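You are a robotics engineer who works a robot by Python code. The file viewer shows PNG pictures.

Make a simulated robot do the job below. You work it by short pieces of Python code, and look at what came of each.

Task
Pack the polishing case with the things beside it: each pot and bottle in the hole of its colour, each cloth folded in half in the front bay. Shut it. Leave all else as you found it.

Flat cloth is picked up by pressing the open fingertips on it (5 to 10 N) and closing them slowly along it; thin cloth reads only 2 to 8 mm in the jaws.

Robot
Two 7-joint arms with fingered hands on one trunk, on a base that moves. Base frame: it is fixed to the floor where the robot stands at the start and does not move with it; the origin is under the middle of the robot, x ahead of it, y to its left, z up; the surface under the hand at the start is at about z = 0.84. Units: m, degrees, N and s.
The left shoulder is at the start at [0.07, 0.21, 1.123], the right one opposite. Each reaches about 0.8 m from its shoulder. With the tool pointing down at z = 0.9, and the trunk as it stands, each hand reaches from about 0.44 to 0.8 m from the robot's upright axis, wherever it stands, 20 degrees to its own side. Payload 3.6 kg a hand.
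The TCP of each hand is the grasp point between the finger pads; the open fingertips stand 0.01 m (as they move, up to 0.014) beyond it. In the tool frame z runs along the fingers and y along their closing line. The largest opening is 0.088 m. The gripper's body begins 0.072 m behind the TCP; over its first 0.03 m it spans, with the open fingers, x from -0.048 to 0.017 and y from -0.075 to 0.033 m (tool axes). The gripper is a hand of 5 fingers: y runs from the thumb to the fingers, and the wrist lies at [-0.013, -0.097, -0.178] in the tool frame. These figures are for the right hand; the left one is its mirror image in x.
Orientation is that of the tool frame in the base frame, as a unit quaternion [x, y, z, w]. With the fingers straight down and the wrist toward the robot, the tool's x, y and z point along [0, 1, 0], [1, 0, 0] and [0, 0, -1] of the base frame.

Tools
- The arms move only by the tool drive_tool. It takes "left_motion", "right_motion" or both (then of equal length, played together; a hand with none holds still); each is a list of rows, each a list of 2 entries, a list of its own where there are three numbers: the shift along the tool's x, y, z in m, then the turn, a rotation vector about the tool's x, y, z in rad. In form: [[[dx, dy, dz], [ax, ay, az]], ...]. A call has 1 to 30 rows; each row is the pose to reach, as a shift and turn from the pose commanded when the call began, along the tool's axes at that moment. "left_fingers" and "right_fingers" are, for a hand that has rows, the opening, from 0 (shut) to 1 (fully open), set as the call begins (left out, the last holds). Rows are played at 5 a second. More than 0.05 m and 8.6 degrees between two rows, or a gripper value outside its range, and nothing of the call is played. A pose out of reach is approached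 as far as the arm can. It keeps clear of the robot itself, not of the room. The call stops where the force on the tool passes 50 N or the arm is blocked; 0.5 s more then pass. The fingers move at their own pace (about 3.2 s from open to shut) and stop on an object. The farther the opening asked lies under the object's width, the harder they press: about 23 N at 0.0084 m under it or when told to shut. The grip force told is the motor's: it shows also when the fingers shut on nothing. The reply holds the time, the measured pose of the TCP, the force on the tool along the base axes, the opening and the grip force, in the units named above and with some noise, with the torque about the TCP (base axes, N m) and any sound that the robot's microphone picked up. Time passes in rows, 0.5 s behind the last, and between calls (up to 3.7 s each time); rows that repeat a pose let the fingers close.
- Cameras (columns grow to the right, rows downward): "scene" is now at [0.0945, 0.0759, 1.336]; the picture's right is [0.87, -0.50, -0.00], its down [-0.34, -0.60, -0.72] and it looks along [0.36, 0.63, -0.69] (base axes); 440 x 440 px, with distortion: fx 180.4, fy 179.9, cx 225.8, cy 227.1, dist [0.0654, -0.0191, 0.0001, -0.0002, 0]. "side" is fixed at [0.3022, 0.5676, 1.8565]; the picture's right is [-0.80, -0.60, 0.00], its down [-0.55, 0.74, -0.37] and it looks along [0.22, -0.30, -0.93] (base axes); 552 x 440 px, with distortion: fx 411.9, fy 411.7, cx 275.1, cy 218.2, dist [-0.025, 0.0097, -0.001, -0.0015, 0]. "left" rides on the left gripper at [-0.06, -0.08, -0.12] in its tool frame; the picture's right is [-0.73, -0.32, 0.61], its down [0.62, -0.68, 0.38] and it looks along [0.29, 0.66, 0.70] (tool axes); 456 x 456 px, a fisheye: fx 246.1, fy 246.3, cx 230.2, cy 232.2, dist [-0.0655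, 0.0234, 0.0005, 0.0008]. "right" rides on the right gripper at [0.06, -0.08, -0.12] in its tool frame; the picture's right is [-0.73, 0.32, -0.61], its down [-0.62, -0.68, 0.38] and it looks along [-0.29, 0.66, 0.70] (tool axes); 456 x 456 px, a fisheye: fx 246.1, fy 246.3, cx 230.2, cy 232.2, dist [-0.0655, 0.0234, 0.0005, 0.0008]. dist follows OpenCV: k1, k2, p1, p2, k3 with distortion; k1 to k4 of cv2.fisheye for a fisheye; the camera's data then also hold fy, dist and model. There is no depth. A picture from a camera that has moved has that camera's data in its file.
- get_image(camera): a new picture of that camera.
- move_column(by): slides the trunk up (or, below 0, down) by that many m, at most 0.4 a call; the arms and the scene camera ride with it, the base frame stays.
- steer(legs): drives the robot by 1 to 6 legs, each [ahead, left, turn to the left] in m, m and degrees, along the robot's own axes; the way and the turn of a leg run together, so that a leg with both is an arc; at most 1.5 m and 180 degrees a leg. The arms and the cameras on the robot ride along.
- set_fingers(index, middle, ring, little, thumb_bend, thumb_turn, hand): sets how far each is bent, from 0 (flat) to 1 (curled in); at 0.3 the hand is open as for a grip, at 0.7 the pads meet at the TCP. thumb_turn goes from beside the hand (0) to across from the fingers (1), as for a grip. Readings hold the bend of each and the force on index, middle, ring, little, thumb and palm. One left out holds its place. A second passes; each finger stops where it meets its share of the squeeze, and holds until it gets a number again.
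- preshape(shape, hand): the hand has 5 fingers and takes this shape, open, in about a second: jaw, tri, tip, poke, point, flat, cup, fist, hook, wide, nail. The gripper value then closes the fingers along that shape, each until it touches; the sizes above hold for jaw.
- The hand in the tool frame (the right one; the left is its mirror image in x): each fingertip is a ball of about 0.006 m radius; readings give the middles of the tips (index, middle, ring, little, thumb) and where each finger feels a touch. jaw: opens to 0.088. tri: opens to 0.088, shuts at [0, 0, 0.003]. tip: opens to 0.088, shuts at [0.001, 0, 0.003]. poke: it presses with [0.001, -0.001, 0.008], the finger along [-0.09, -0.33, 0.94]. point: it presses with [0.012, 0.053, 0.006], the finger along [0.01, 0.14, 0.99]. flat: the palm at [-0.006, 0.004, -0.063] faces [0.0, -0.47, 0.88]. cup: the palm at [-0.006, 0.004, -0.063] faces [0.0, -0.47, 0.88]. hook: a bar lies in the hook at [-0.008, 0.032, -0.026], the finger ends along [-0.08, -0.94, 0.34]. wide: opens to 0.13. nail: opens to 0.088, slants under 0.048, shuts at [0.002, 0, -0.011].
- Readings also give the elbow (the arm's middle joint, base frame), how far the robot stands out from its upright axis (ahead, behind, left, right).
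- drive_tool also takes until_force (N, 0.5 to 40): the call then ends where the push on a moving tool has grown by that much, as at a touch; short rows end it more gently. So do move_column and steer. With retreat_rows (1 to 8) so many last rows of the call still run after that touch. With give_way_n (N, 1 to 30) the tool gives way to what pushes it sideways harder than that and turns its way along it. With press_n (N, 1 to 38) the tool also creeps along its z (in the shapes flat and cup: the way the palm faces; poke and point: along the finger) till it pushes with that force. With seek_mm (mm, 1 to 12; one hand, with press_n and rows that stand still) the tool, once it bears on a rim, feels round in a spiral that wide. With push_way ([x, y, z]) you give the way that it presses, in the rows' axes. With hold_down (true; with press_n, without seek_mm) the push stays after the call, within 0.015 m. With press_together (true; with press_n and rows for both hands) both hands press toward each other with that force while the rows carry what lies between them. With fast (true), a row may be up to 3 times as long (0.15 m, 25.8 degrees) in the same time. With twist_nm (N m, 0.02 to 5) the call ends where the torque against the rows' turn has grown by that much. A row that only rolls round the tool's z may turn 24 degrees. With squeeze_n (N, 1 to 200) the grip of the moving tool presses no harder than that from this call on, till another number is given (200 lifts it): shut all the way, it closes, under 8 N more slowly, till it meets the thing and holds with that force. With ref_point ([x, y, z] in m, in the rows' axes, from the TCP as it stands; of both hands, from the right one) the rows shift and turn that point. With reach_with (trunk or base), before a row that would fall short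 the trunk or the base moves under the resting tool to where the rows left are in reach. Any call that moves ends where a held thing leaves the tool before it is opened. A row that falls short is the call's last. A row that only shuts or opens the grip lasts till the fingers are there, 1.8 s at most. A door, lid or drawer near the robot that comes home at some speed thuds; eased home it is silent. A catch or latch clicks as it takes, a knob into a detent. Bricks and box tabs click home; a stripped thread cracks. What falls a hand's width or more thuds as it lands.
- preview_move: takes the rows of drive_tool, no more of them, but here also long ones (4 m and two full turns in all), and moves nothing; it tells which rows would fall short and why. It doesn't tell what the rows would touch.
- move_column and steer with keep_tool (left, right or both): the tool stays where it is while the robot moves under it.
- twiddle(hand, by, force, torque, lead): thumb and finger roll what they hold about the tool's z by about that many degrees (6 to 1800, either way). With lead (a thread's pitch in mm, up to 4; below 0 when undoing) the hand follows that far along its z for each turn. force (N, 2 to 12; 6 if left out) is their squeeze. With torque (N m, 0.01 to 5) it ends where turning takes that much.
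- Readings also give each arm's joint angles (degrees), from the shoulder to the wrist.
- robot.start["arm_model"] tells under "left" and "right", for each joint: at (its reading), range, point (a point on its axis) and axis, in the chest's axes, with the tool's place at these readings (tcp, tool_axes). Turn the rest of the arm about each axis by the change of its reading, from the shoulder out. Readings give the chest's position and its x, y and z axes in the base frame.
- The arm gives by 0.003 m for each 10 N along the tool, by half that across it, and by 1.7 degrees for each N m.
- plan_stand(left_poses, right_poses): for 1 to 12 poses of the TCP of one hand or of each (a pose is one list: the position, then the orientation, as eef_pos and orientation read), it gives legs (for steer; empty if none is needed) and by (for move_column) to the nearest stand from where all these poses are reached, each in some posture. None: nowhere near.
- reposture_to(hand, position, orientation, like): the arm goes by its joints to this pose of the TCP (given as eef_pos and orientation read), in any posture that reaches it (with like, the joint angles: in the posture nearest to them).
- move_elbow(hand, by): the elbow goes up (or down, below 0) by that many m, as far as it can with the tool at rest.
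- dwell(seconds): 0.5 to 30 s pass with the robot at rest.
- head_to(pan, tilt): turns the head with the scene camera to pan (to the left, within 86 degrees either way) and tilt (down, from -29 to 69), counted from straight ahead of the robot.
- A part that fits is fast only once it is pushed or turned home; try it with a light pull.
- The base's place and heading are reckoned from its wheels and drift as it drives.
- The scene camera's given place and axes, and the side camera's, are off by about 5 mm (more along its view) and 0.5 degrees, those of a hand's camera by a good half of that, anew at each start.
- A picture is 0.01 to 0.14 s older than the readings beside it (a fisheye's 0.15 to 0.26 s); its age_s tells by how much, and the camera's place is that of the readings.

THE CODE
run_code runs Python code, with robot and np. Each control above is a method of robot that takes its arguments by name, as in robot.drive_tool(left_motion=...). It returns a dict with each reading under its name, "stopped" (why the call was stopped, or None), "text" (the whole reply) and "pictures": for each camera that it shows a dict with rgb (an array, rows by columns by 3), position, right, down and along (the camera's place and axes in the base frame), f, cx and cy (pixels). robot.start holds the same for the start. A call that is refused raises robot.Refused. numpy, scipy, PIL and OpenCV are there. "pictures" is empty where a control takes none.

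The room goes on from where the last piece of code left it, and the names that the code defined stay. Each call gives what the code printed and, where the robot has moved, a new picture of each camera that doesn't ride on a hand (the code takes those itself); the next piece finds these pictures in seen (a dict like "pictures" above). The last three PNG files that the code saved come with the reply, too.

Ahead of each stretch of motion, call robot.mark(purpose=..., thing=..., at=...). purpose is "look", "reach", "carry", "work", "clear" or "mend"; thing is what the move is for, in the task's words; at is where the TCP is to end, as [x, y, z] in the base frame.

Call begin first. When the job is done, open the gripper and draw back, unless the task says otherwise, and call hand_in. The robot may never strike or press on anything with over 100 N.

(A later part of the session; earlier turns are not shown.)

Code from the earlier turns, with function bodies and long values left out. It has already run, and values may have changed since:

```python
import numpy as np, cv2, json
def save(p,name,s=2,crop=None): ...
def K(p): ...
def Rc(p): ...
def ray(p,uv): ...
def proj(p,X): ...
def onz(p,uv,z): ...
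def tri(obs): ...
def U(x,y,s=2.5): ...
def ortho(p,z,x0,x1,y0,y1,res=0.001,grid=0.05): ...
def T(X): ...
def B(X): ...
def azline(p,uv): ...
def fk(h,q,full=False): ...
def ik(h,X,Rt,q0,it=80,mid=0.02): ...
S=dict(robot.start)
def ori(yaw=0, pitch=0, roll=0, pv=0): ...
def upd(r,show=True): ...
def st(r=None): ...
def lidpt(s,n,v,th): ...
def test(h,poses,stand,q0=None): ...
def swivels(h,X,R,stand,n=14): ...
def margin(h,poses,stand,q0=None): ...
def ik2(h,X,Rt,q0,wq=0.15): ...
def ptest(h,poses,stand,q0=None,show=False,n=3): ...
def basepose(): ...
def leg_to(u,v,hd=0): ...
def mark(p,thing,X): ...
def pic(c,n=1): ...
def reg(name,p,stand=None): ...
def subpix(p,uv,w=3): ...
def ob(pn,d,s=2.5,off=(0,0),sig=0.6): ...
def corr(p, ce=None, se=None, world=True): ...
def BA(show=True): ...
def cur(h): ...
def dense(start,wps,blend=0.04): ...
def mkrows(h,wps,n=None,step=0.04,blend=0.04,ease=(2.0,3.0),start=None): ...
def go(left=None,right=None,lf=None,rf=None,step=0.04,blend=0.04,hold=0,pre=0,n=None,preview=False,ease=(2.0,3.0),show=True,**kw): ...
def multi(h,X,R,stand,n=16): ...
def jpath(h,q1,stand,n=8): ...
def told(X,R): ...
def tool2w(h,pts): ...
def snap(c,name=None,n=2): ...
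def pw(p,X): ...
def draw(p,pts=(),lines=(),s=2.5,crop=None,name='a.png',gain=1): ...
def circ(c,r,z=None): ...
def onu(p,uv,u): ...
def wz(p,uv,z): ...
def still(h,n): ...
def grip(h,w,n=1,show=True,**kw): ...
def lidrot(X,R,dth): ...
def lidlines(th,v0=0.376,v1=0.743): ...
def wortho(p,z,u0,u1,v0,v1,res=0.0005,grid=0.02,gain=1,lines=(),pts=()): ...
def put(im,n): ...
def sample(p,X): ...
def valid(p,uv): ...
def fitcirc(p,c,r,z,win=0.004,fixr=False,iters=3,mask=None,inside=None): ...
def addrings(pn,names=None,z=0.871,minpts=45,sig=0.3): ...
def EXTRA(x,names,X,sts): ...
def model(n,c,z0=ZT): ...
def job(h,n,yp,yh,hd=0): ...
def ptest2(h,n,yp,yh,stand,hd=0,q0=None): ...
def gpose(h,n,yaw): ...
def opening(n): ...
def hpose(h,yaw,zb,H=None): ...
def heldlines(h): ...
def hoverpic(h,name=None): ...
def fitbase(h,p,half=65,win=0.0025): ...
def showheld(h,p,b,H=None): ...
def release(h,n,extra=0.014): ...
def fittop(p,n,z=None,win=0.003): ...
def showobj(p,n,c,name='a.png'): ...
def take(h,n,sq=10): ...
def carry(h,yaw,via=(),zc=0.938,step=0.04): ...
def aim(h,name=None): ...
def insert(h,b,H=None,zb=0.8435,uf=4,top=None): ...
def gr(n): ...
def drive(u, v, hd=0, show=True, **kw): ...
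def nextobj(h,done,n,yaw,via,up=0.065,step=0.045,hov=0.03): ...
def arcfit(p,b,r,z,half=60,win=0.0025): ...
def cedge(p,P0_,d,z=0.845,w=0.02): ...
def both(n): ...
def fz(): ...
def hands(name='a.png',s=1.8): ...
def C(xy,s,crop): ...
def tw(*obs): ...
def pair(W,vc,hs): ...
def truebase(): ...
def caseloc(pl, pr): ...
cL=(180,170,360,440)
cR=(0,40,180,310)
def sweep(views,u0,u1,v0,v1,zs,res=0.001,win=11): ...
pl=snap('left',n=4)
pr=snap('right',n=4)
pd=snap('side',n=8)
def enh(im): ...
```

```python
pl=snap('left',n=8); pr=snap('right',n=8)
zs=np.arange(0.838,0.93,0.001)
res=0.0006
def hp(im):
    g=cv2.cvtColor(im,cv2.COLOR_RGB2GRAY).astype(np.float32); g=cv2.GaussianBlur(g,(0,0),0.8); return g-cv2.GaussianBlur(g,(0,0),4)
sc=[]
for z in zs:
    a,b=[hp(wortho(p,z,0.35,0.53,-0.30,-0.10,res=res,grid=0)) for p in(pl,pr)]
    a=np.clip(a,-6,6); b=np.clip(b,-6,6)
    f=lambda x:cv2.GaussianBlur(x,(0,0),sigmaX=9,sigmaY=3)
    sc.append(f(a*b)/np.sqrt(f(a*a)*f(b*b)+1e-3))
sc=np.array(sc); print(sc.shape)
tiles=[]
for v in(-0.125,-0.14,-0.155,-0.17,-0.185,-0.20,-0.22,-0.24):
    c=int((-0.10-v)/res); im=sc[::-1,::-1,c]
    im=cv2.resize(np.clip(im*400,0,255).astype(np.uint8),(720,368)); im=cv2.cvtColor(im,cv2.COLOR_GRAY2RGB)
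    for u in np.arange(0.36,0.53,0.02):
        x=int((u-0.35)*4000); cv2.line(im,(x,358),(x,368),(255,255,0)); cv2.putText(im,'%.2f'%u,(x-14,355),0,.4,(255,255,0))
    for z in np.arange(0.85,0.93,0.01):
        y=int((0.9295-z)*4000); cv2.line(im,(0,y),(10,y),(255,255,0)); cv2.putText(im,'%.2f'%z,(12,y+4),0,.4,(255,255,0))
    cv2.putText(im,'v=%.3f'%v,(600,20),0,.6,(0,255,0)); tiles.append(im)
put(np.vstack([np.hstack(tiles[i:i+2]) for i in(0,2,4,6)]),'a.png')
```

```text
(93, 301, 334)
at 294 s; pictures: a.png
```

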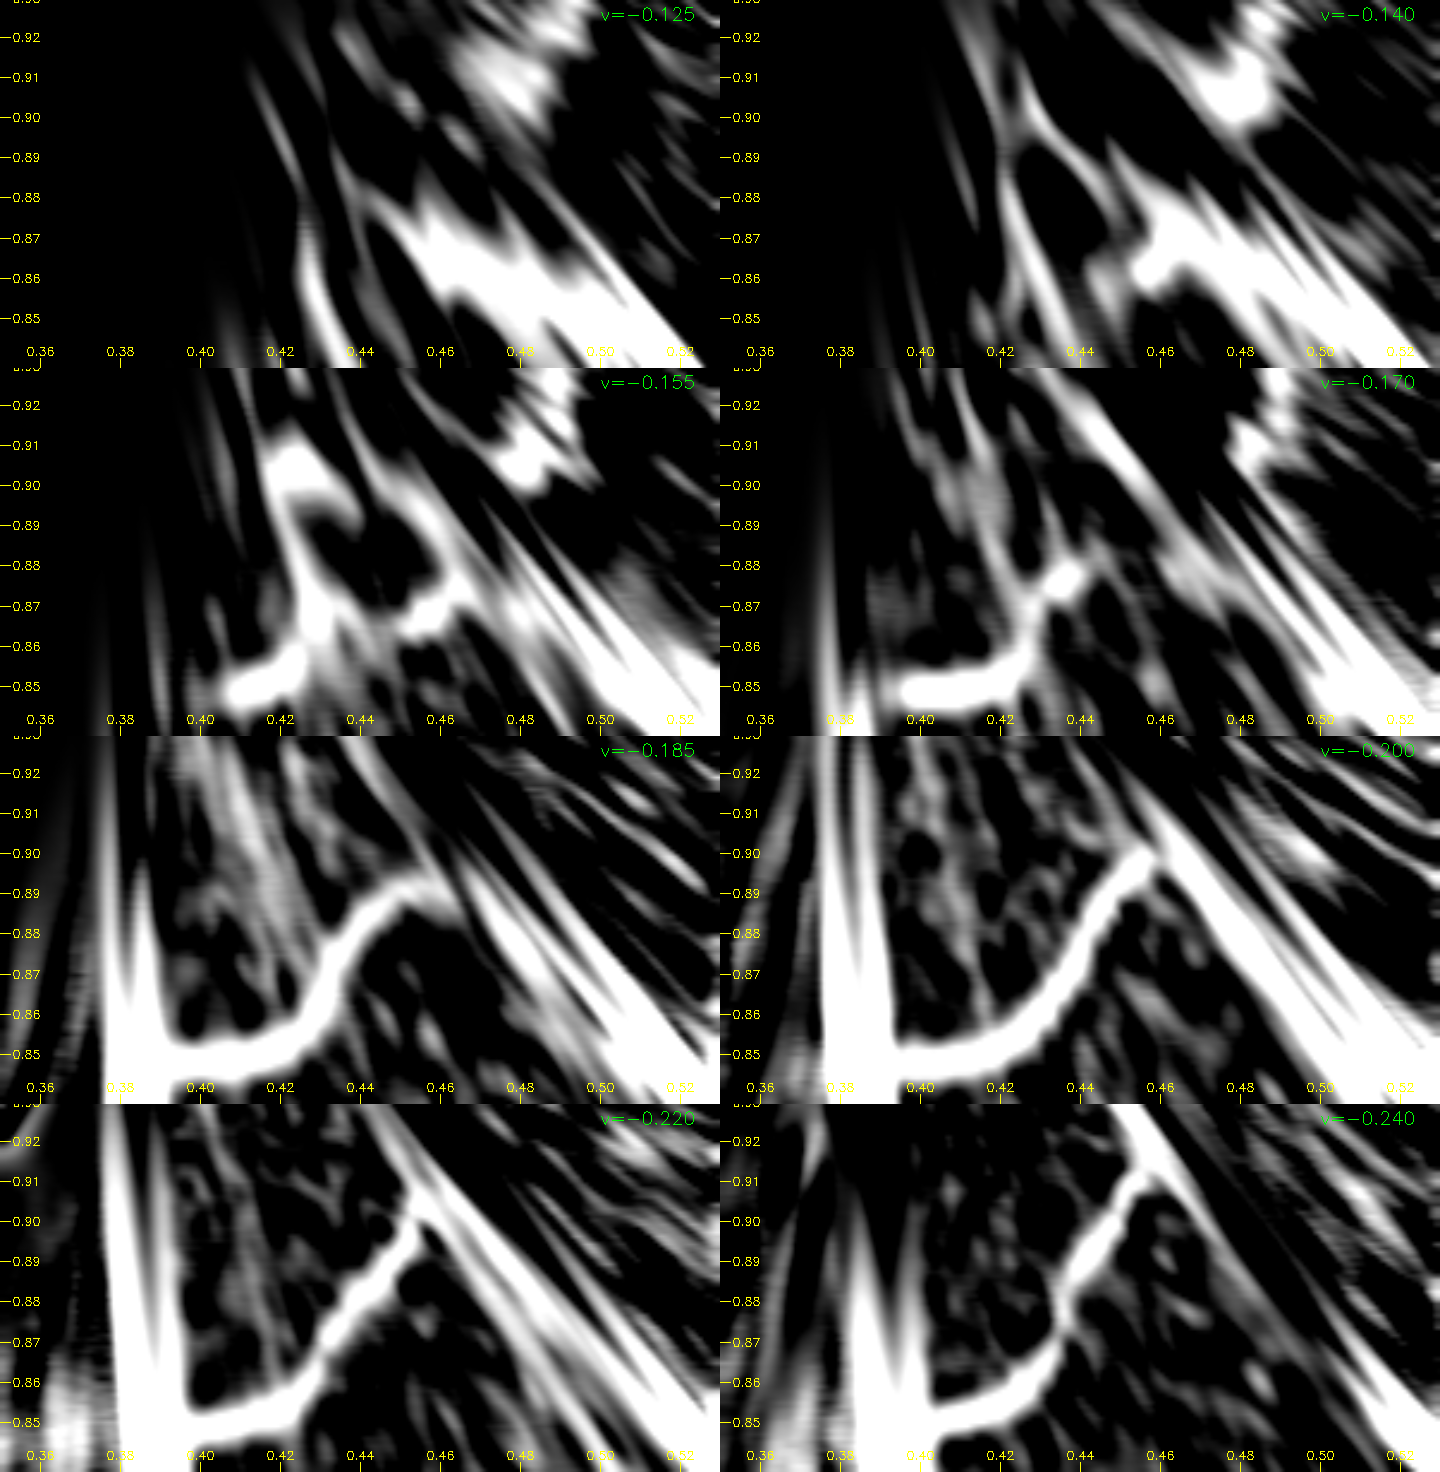

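```python
def tcp_for_finger(u,z,v,p,half):
    R=ori(0,p); return np.array([u,v,z])-R@np.array([0,half,0.003])
Rp=ori(0,-38)
A1=tcp_for_finger(0.512,0.885,-0.162,-38,0.028); A2=tcp_for_finger(0.503,0.8545,-0.165,-38,0.028); A3=tcp_for_finger(0.468,0.8555,-0.158,-38,0.007)
print(A1,A2,A3, 'thumb',A2+Rp@[0,-0.028,0.002],A3+Rp@[0,-0.007,0.002])
go(left=[(A1,Rp),(A2,Rp),(A3,Rp)],step=0.015,blend=0.01,preview=True)
```

```text
[ 0.4918 -0.162   0.9046] [ 0.4828 -0.165   0.8741] [ 0.4643 -0.158   0.8622] thumb [ 0.4595 -0.165   0.8898] [ 0.4576 -0.158   0.8649]
21 rows: left hand would fall short: row 15, 16, 17, 18, 19, 20, 21 (row 15: the arm is stretched; short by 0.004 m and 3.0 degrees; the last pose is in reach with the trunk moved by -0.05 m; with reach_with the robot looks for a place from which the rows are in reach)
left fingertips at the last pose, as now bent (base frame): [[0.516, -0.076, 0.842], [0.513, -0.063, 0.842], [0.513, -0.049, 0.845], [0.519, -0.034, 0.851], [0.471, -0.079, 0.878]]
at 294 s; pictures: scene, side
```

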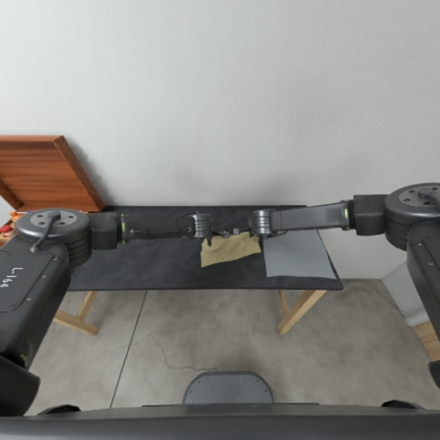

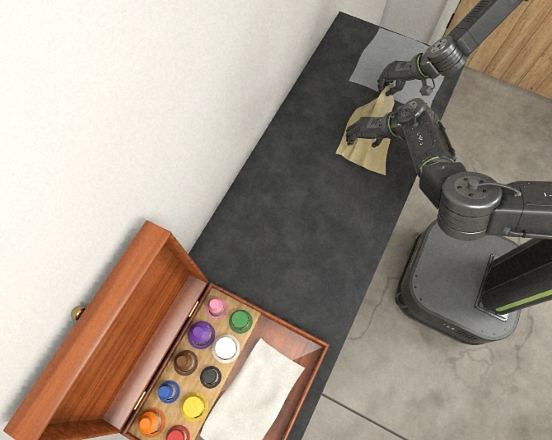

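```python
for p in(-35,-32,-29):
    Rp=ori(0,p)
    A1=tcp_for_finger(0.512,0.885,-0.162,p,0.030); A2=tcp_for_finger(0.505,0.8545,-0.165,p,0.030); A3=tcp_for_finger(0.468,0.8555,-0.158,p,0.007)
    print(p,A1,A2,A3, 'thumb',A2+Rp@[0,-0.030,0.002],A3+Rp@[0,-0.007,0.002])
    go(left=[(A1,Rp),(A2,Rp),(A3,Rp)],step=0.015,blend=0.01,preview=True)
print(S['chest position'] if 'chest position' in S else [k for k in S if 'chest' in k])
```

```text
-35 [ 0.4891 -0.162   0.9047] [ 0.4821 -0.165   0.8742] [ 0.464 -0.158  0.862] thumb [ 0.4564 -0.165   0.8897] [ 0.4571 -0.158   0.8643]
20 rows: left hand would fall short: row 15, 16, 17, 18, 19, 20 (row 15: the arm is stretched; short by 0.005 m and 2.0 degrees; the last pose is in reach with the trunk moved by -0.05 m; with reach_with the robot looks for a place from which the rows are in reach)
left fingertips at the last pose, as now bent (base frame): [[0.516, -0.076, 0.843], [0.514, -0.063, 0.843], [0.513, -0.048, 0.846], [0.519, -0.034, 0.853], [0.47, -0.079, 0.876]]
-32 [ 0.4881 -0.162   0.9034] [ 0.4811 -0.165   0.8729] [ 0.4637 -0.158   0.8618] thumb [ 0.4546 -0.165   0.8871] [ 0.4567 -0.158   0.8638]
18 rows: left hand would fall short: row 14, 15 (row 14: the arm is stretched; short by 0.007 m and 0.0 degrees; another posture of the arm reaches the last pose; with reach_with the robot looks for a place from which the rows are in reach)
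left fingertips at the last pose, as now bent (base frame): [[0.517, -0.076, 0.844], [0.515, -0.062, 0.844], [0.514, -0.048, 0.847], [0.519, -0.034, 0.854], [0.469, -0.079, 0.875]]
-29 [ 0.4872 -0.162   0.9022] [ 0.4802 -0.165   0.8717] [ 0.4633 -0.158   0.8615] thumb [ 0.453  -0.165   0.8845] [ 0.4562 -0.158   0.8632]
17 rows: every row is in reach
left fingertips at the last pose, as now bent (base frame): [[0.517, -0.076, 0.845], [0.515, -0.062, 0.845], [0.514, -0.048, 0.848], [0.519, -0.034, 0.856], [0.468, -0.079, 0.873]]
[-0.0807, -0.2306, 1.2686]
at 294 s; pictures: scene, side
```

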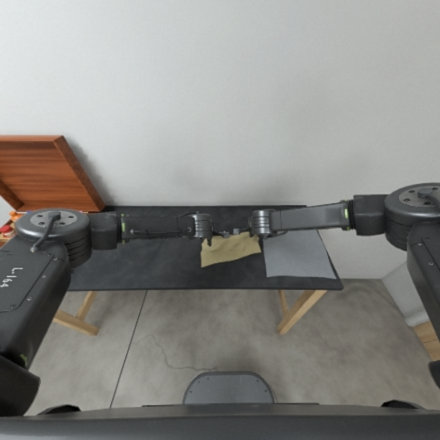

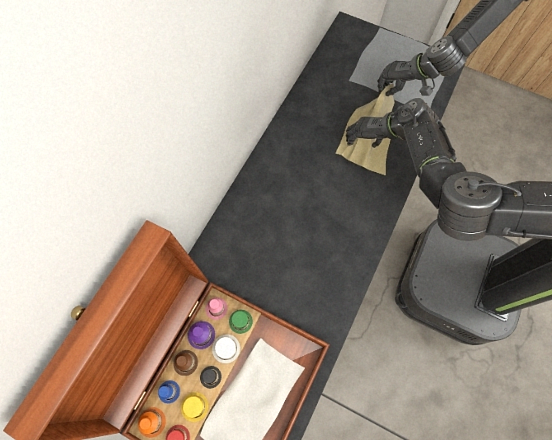

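```python
p=-29; Rp=ori(0,p)
A1=tcp_for_finger(0.510,0.882,-0.160,p,0.028); A2=tcp_for_finger(0.504,0.8545,-0.162,p,0.028)
mark('reach','yellow cloth',A2)
go(left=[(A1,Rp),(A2,Rp)],step=0.022,blend=0.012)
def sections(pl,pr,vs,u0=0.35,u1=0.53,v0=-0.30,v1=-0.10,z0=0.838,z1=0.93,name='b.png'):
    zs=np.arange(z0,z1,0.001); res=0.0006; sc=[]
    for z in zs:
        a,b=[np.clip(hp(wortho(p,z,u0,u1,v0,v1,res=res,grid=0)),-6,6) for p in(pl,pr)]
        f=lambda x:cv2.GaussianBlur(x,(0,0),sigmaX=9,sigmaY=3)
        sc.append(f(a*b)/np.sqrt(f(a*a)*f(b*b)+1e-3))
    sc=np.array(sc); tiles=[]; k=720/(u1-u0); H=int((z1-z0)*k)
    for v in vs:
        im=sc[::-1,::-1,int((v1-v)/res)]
        im=cv2.cvtColor(cv2.resize(np.clip(im*350,0,255).astype(np.uint8),(720,H)),cv2.COLOR_GRAY2RGB)
        for u in np.arange(np.ceil(u0/.02)*.02,u1,0.02):
            x=int((u-u0)*k); cv2.line(im,(x,H-10),(x,H),(255,255,0)); cv2.putText(im,'%.2f'%u,(x-14,H-13),0,.4,(255,255,0))
        for z in np.arange(np.ceil(z0/.01)*.01+.01,z1,0.01):
            y=int((zs[-1]+.0005-z)*k); cv2.line(im,(0,y),(10,y),(255,255,0)); cv2.putText(im,'%.2f'%z,(12,y+4),0,.4,(255,255,0))
        cv2.putText(im,'v=%.3f'%v,(600,20),0,.6,(0,255,0)); tiles.append(im)
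    put(np.vstack([np.hstack(tiles[i:i+2]) for i in range(0,len(tiles),2)]),name)
pl,pr=hands('a.png'); pd=snap('side',n=4)
put(draw(pd,s=8,crop=(320,75,420,190),name=None),'b.png')
```

```text
t 297.1 stopped: None
  left [ 0.4836 -0.1625  0.87  ] z [-0.48  0.   -0.88] y [ 0.88  0.   -0.48] F [ 1.   0.7 -1. ] w 0.0438 g 0.1 q [ 72  -4 -97  23  84 -64  28]
  right [ 0.4542 -0.3066  0.9216] z [ 0.  0. -1.] y [1. 0. 0.] F [-0.1  0.   0.1] w 0.0045 g 23.3 q [  88   27 -118   92 -137   54  -88]
  >> left joints allow a turn about the tool's z of: [20.0, -10.0]
at 297 s; pictures: scene, side, a.png, b.png
```

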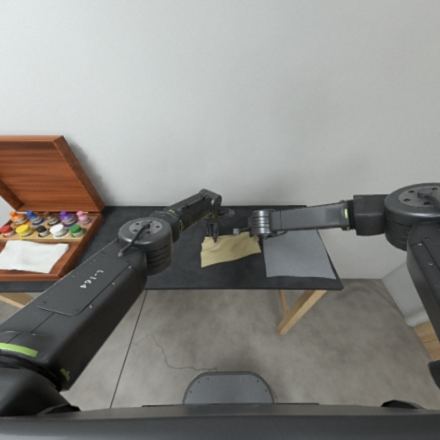

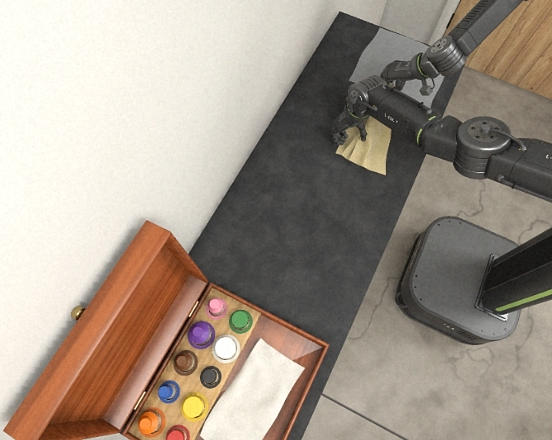

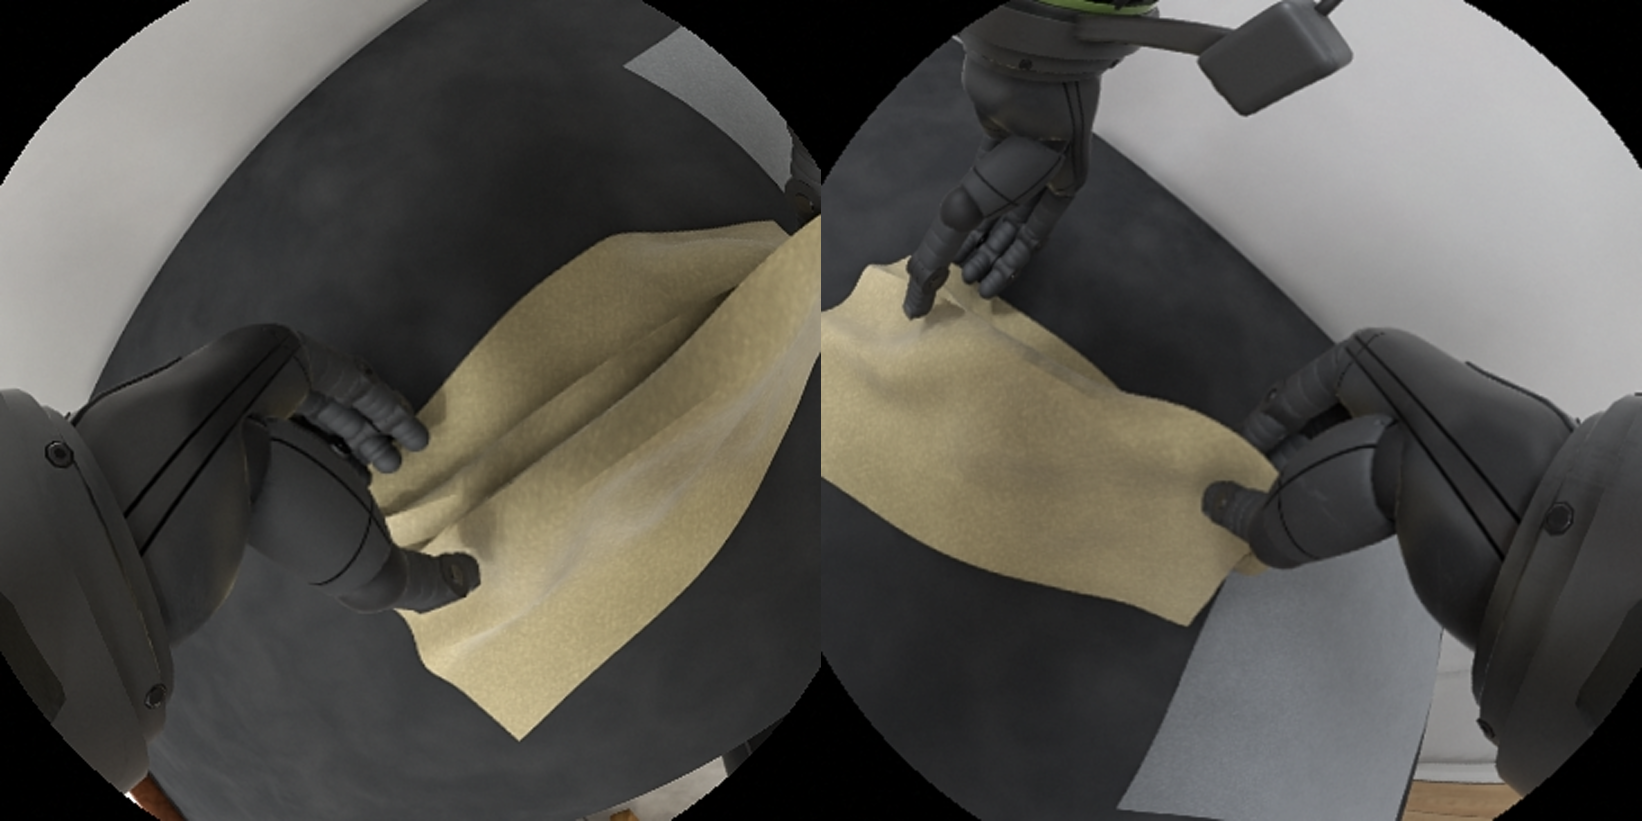

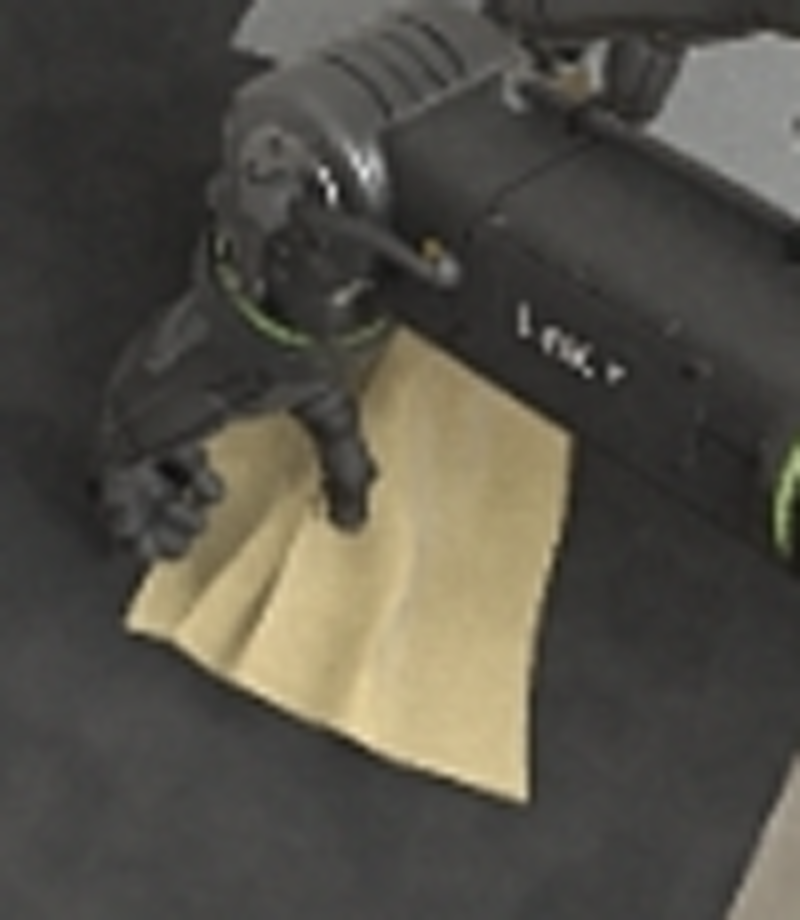

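```python
pl=snap('left',n=8); pr=snap('right',n=8)
put(draw(pl,s=6,crop=(190,100,456,330),name=None,gain=1.4),'a.png')
put(np.vstack([np.hstack([enh(wortho(p,z,0.35,0.55,-0.28,-0.08,res=0.0004)) for p in(pl,pr,pd)]) for z in(0.85,0.865)]),'b.png')
print(T(pl['position']))
```

```text
[ 0.485  -0.2173  1.0148]
at 297 s; pictures: a.png, b.png
```

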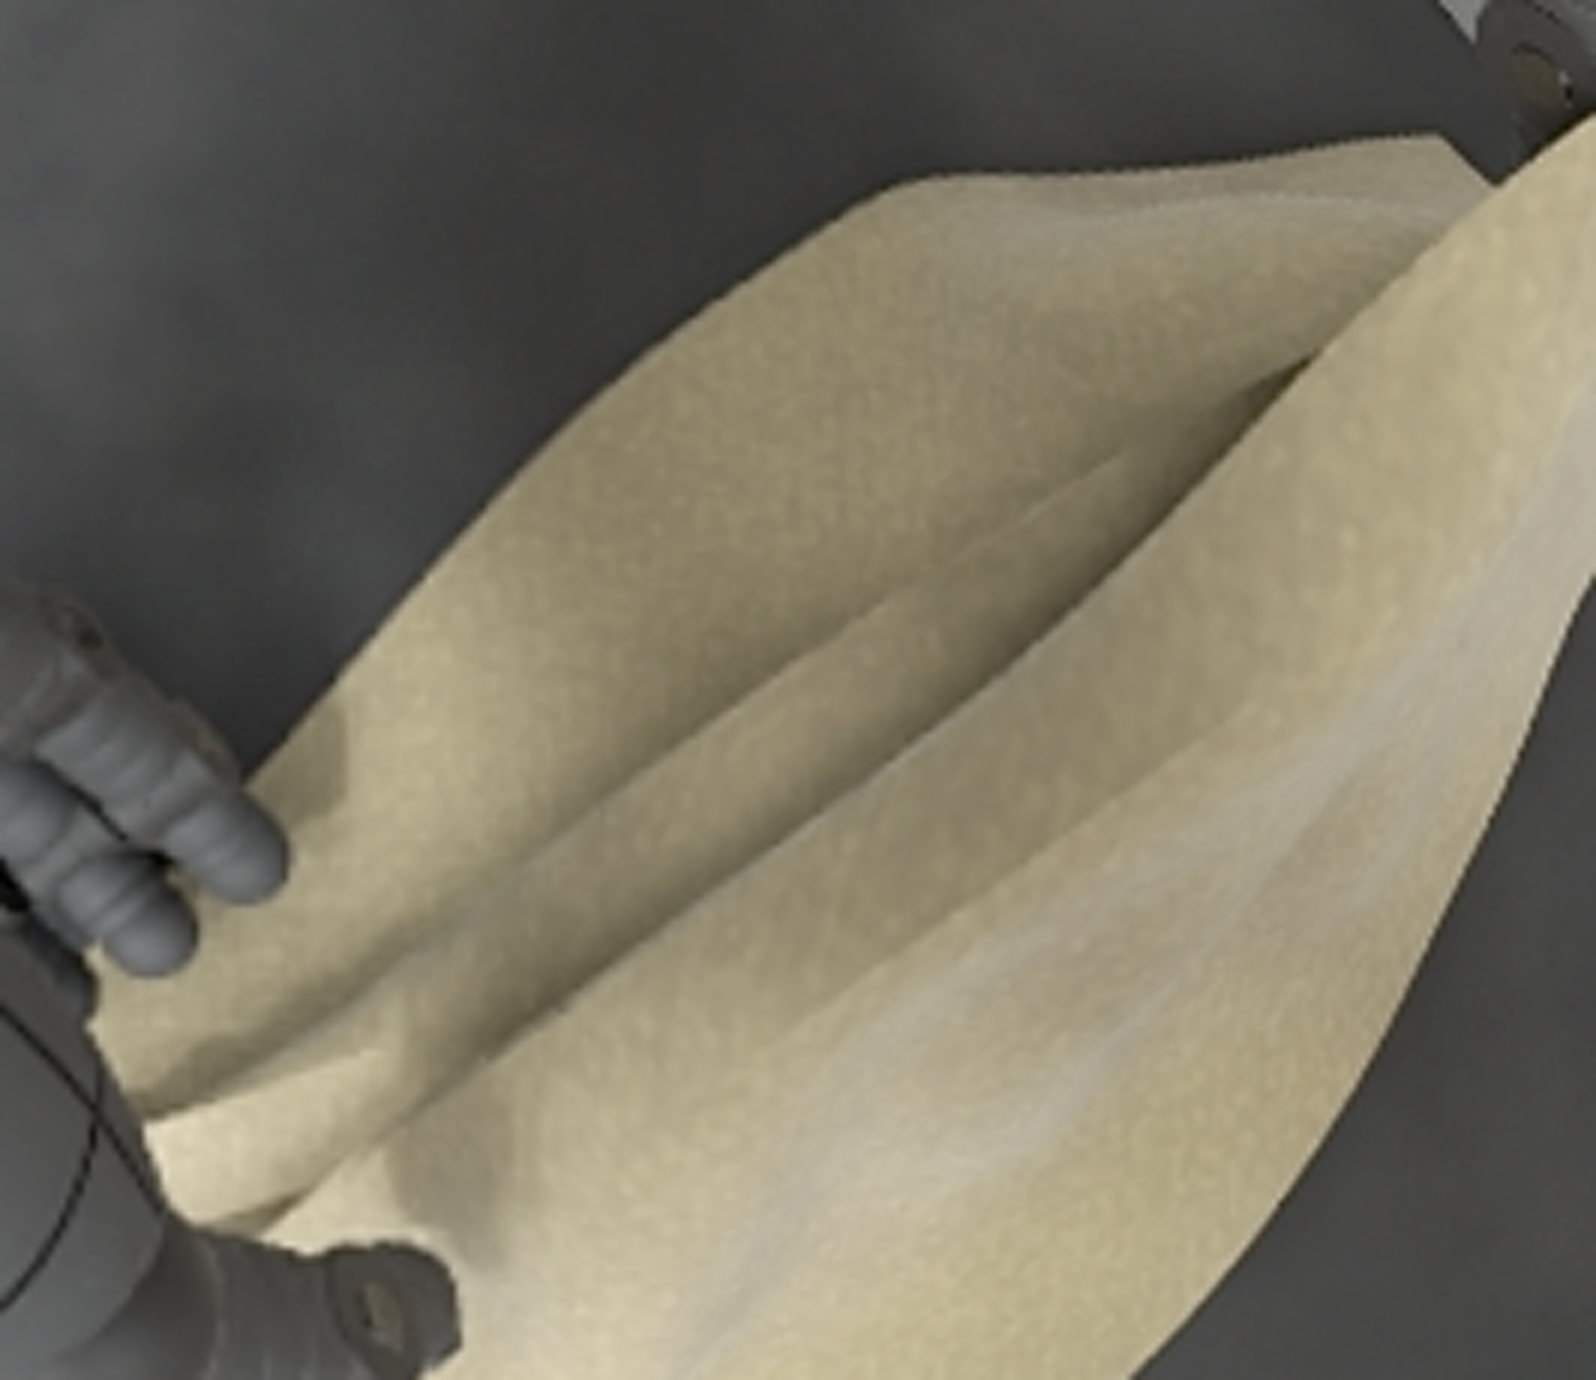

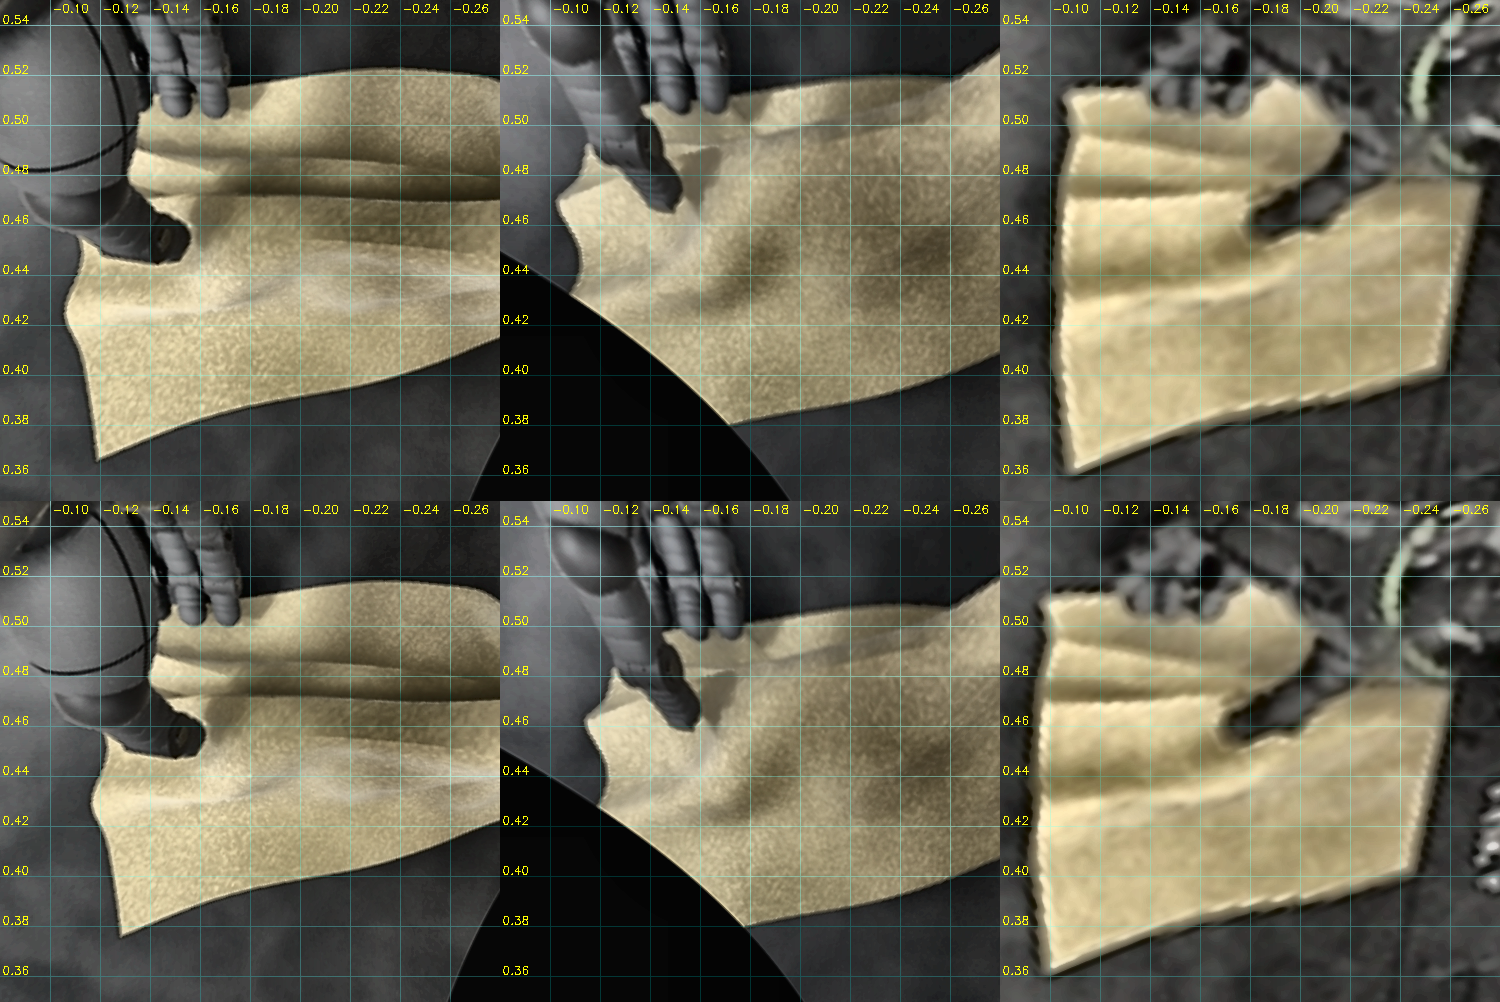

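```python
A3=np.array([0.460,-0.157,0.8625])
mark('work','yellow cloth',A3)
go(left=[(A3,Rp)],n=8,ease=(0,1.5),hold=3,lf=0,squeeze_n=25)
pl,pr=hands('a.png'); pd=snap('side',n=4)
put(draw(pd,s=8,crop=(320,75,420,190),name=None),'b.png')
print({k:S[k] for k in S if k.startswith('left') and ('finger' in k or 'touch' in k)})
```

```text
t 300.5 stopped: None
  left [ 0.4583 -0.156   0.8631] z [-0.48 -0.   -0.88] y [ 0.88 -0.   -0.48] F [ 1.6 -0.2 -0.9] w 0.0 g 23.1 q [  72    7 -100   45   80  -63   41]
  right [ 0.4542 -0.3063  0.9216] z [ 0.  0. -1.] y [1. 0. 0.] F [-0.1  0.7 -0.2] w 0.0045 g 23.0 q [  88   27 -118   92 -137   54  -88]
  >> left joints allow a turn about the tool's z of: [40.0, -30.0]
{'left_finger_force': 23.1, 'left_finger forces': [0.1, 0.0, 0.0, 0.1, 0.0, 0.0], 'left_fingertips': [[-0.006, 0.0016, 0.0032], [0.0101, 0.0003, 0.0047], [0.024, -0.0024, 0.0005], [0.0364, 0.0004, -0.0098], [-0.0005, -0.01, 0.0035]], 'left_touch': [[-0.0027, 0.0094, 0.0027], [0.0075, 0.0094, 0.003], None, None, [0.001, -0.0108, 0.0024]]}
at 300 s; pictures: scene, side, a.png, b.png
```

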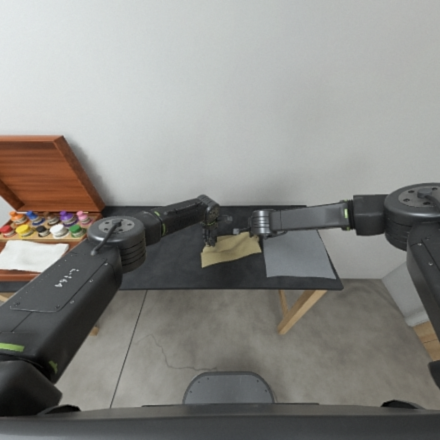

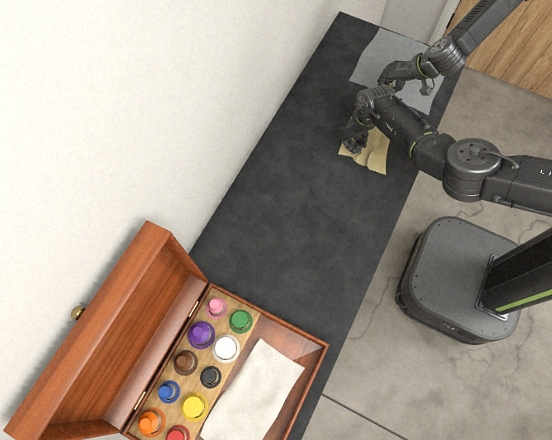

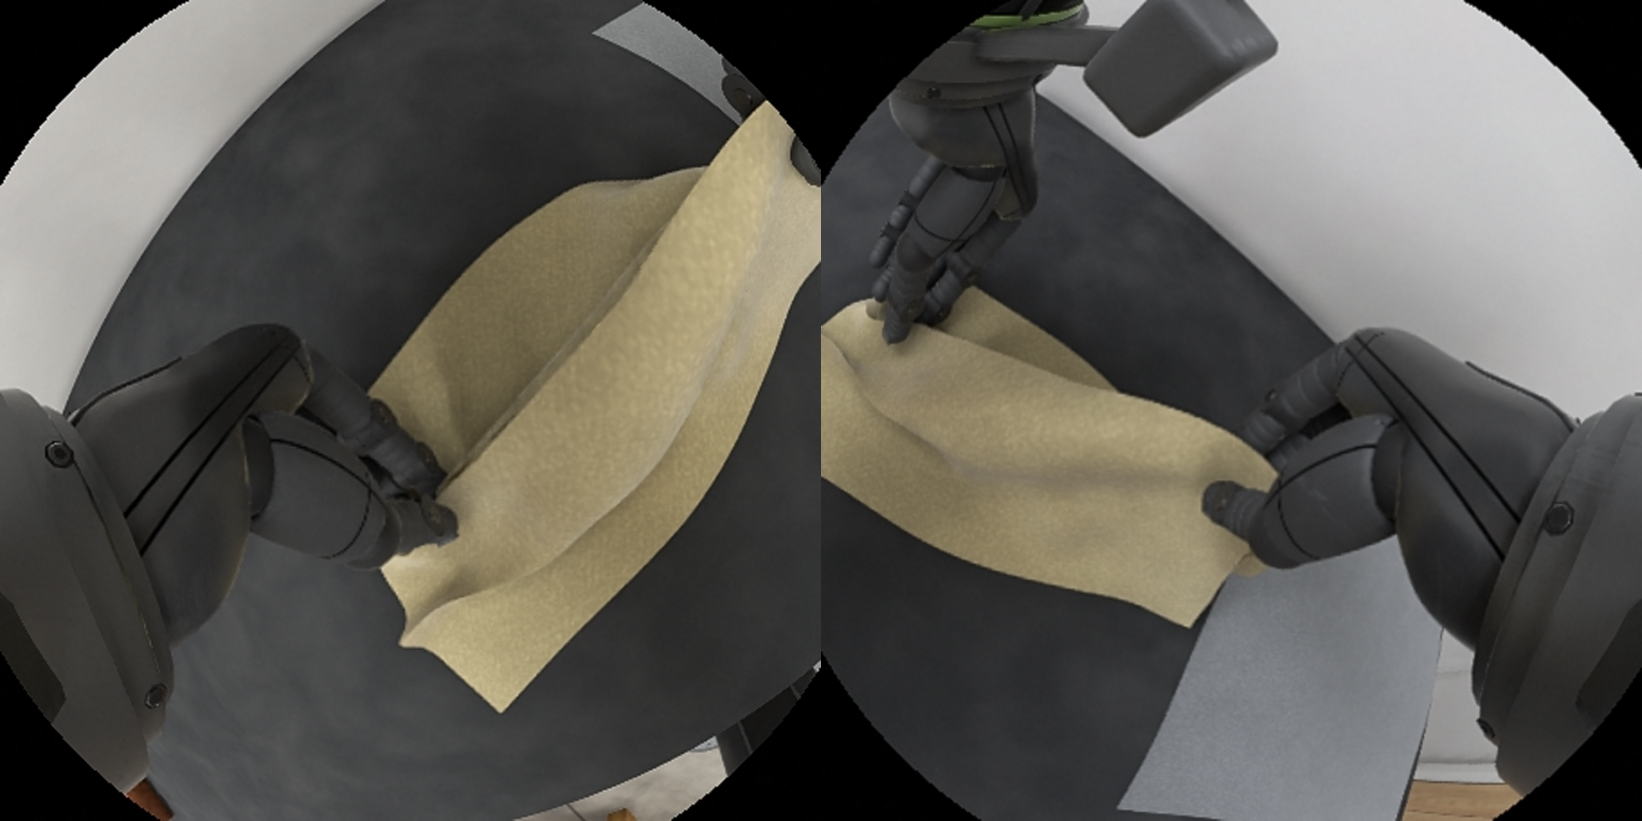

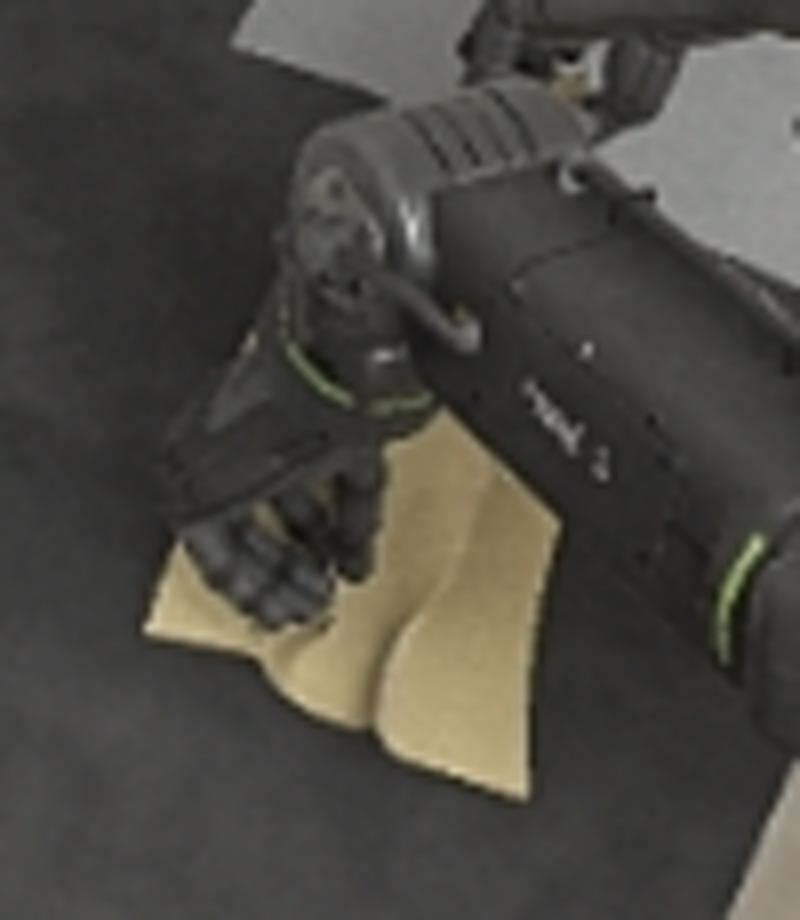

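```python
cS=(320,75,420,190)
print('far corner',wz(pd,C((143,632),8,cS),0.845),'near',wz(pd,C((529,800),8,cS),0.845))
mark('mend','yellow cloth',[0.552,-0.142,0.851])
go(left=[([0.482,-0.148,0.872],ori(0,-17)),([0.489,-0.138,0.868],ori(0,-4)),([0.488,-0.138,0.8515],ori(0,0))],step=0.02,blend=0.008)
pl,pr=hands('a.png'); pd=snap('side',n=4)
put(draw(pd,s=8,crop=(310,75,420,190),name=None),'b.png')
```

```text
far corner [ 0.5066 -0.111   0.845 ] near [ 0.3604 -0.1126  0.845 ]
t 303.2 stopped: None
  left [ 0.4867 -0.1413  0.8549] z [ 0.   -0.01 -1.  ] y [ 1. -0.  0.] F [-1.9 -7.7  7.7] w 0.0 g 22.9 q [  74   18 -111   70   41  -46   82]
  right [ 0.4532 -0.3038  0.9209] z [-0.  0. -1.] y [ 1.    0.01 -0.  ] F [ 2.2  7.4 -3.6] w 0.003 g 22.9 q [  88   27 -118   92 -137   54  -88]
  >> left joints allow a turn about the tool's z of: [30.0, -70.0]
at 303 s; pictures: scene, side, a.png, b.png
```

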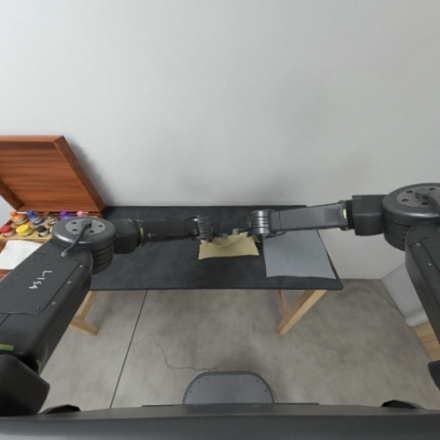

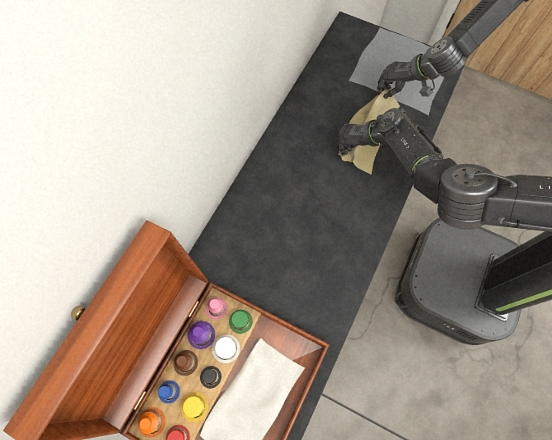

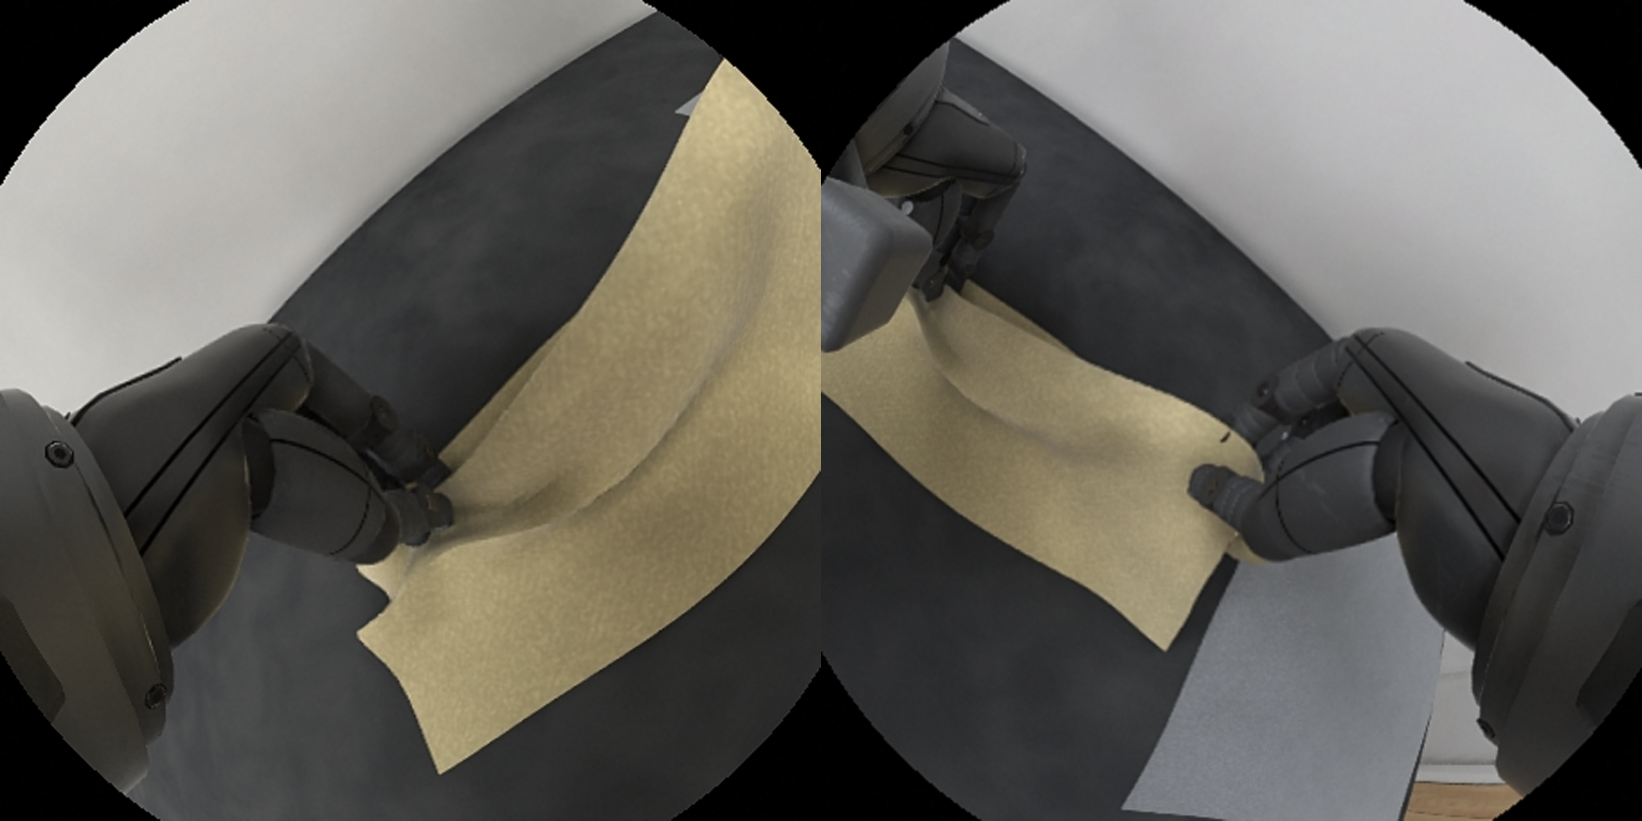

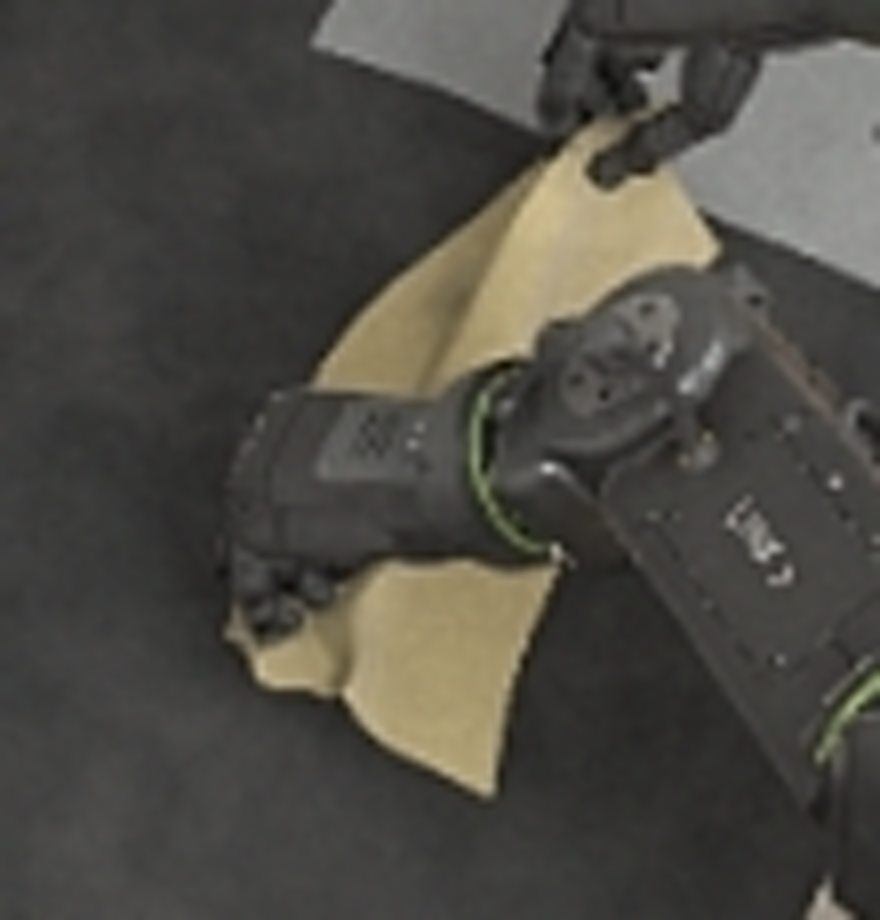

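```python
mark('carry','yellow cloth',[0.43,-0.141,1.0])
go(left=[([0.47,-0.150,0.885],ori(0)),([0.452,-0.143,0.945],ori(0,1)),([0.43,-0.141,1.0],ori(0,3))],right=[([0.454,-0.305,0.935],ori(0)),([0.45,-0.305,0.96],ori(0,1)),([0.43,-0.304,1.0],ori(0,3))],step=0.014,blend=0.02)
pl,pr=hands('a.png'); pd=snap('side',n=4); ps=snap('scene',n=4)
put(np.hstack([draw(pd,s=7,crop=(320,55,440,185),name=None),draw(ps,s=7,crop=(170,170,300,300),name=None)]),'b.png')
```

```text
t 307.1 stopped: None
  left [ 0.4302 -0.1392  0.9963] z [ 0.05  0.01 -1.  ] y [1.   0.01 0.05] F [ 0.1  0.1 -0.5] w 0.0 g 23.3 q [  90   30 -108  103   44  -66   88]
  right [ 0.4304 -0.3056  1.0014] z [ 0.05  0.   -1.  ] y [ 1.   -0.01  0.05] F [ 0.3 -0.5 -0.2] w 0.0024 g 23.2 q [  97   33 -116  106 -135   63  -86]
  >> left joints allow a turn about the tool's z of: [50.0, -90.0] | right joints allow a turn about the tool's z of: [90.0, -40.0]
at 307 s; pictures: scene, side, a.png, b.png
```

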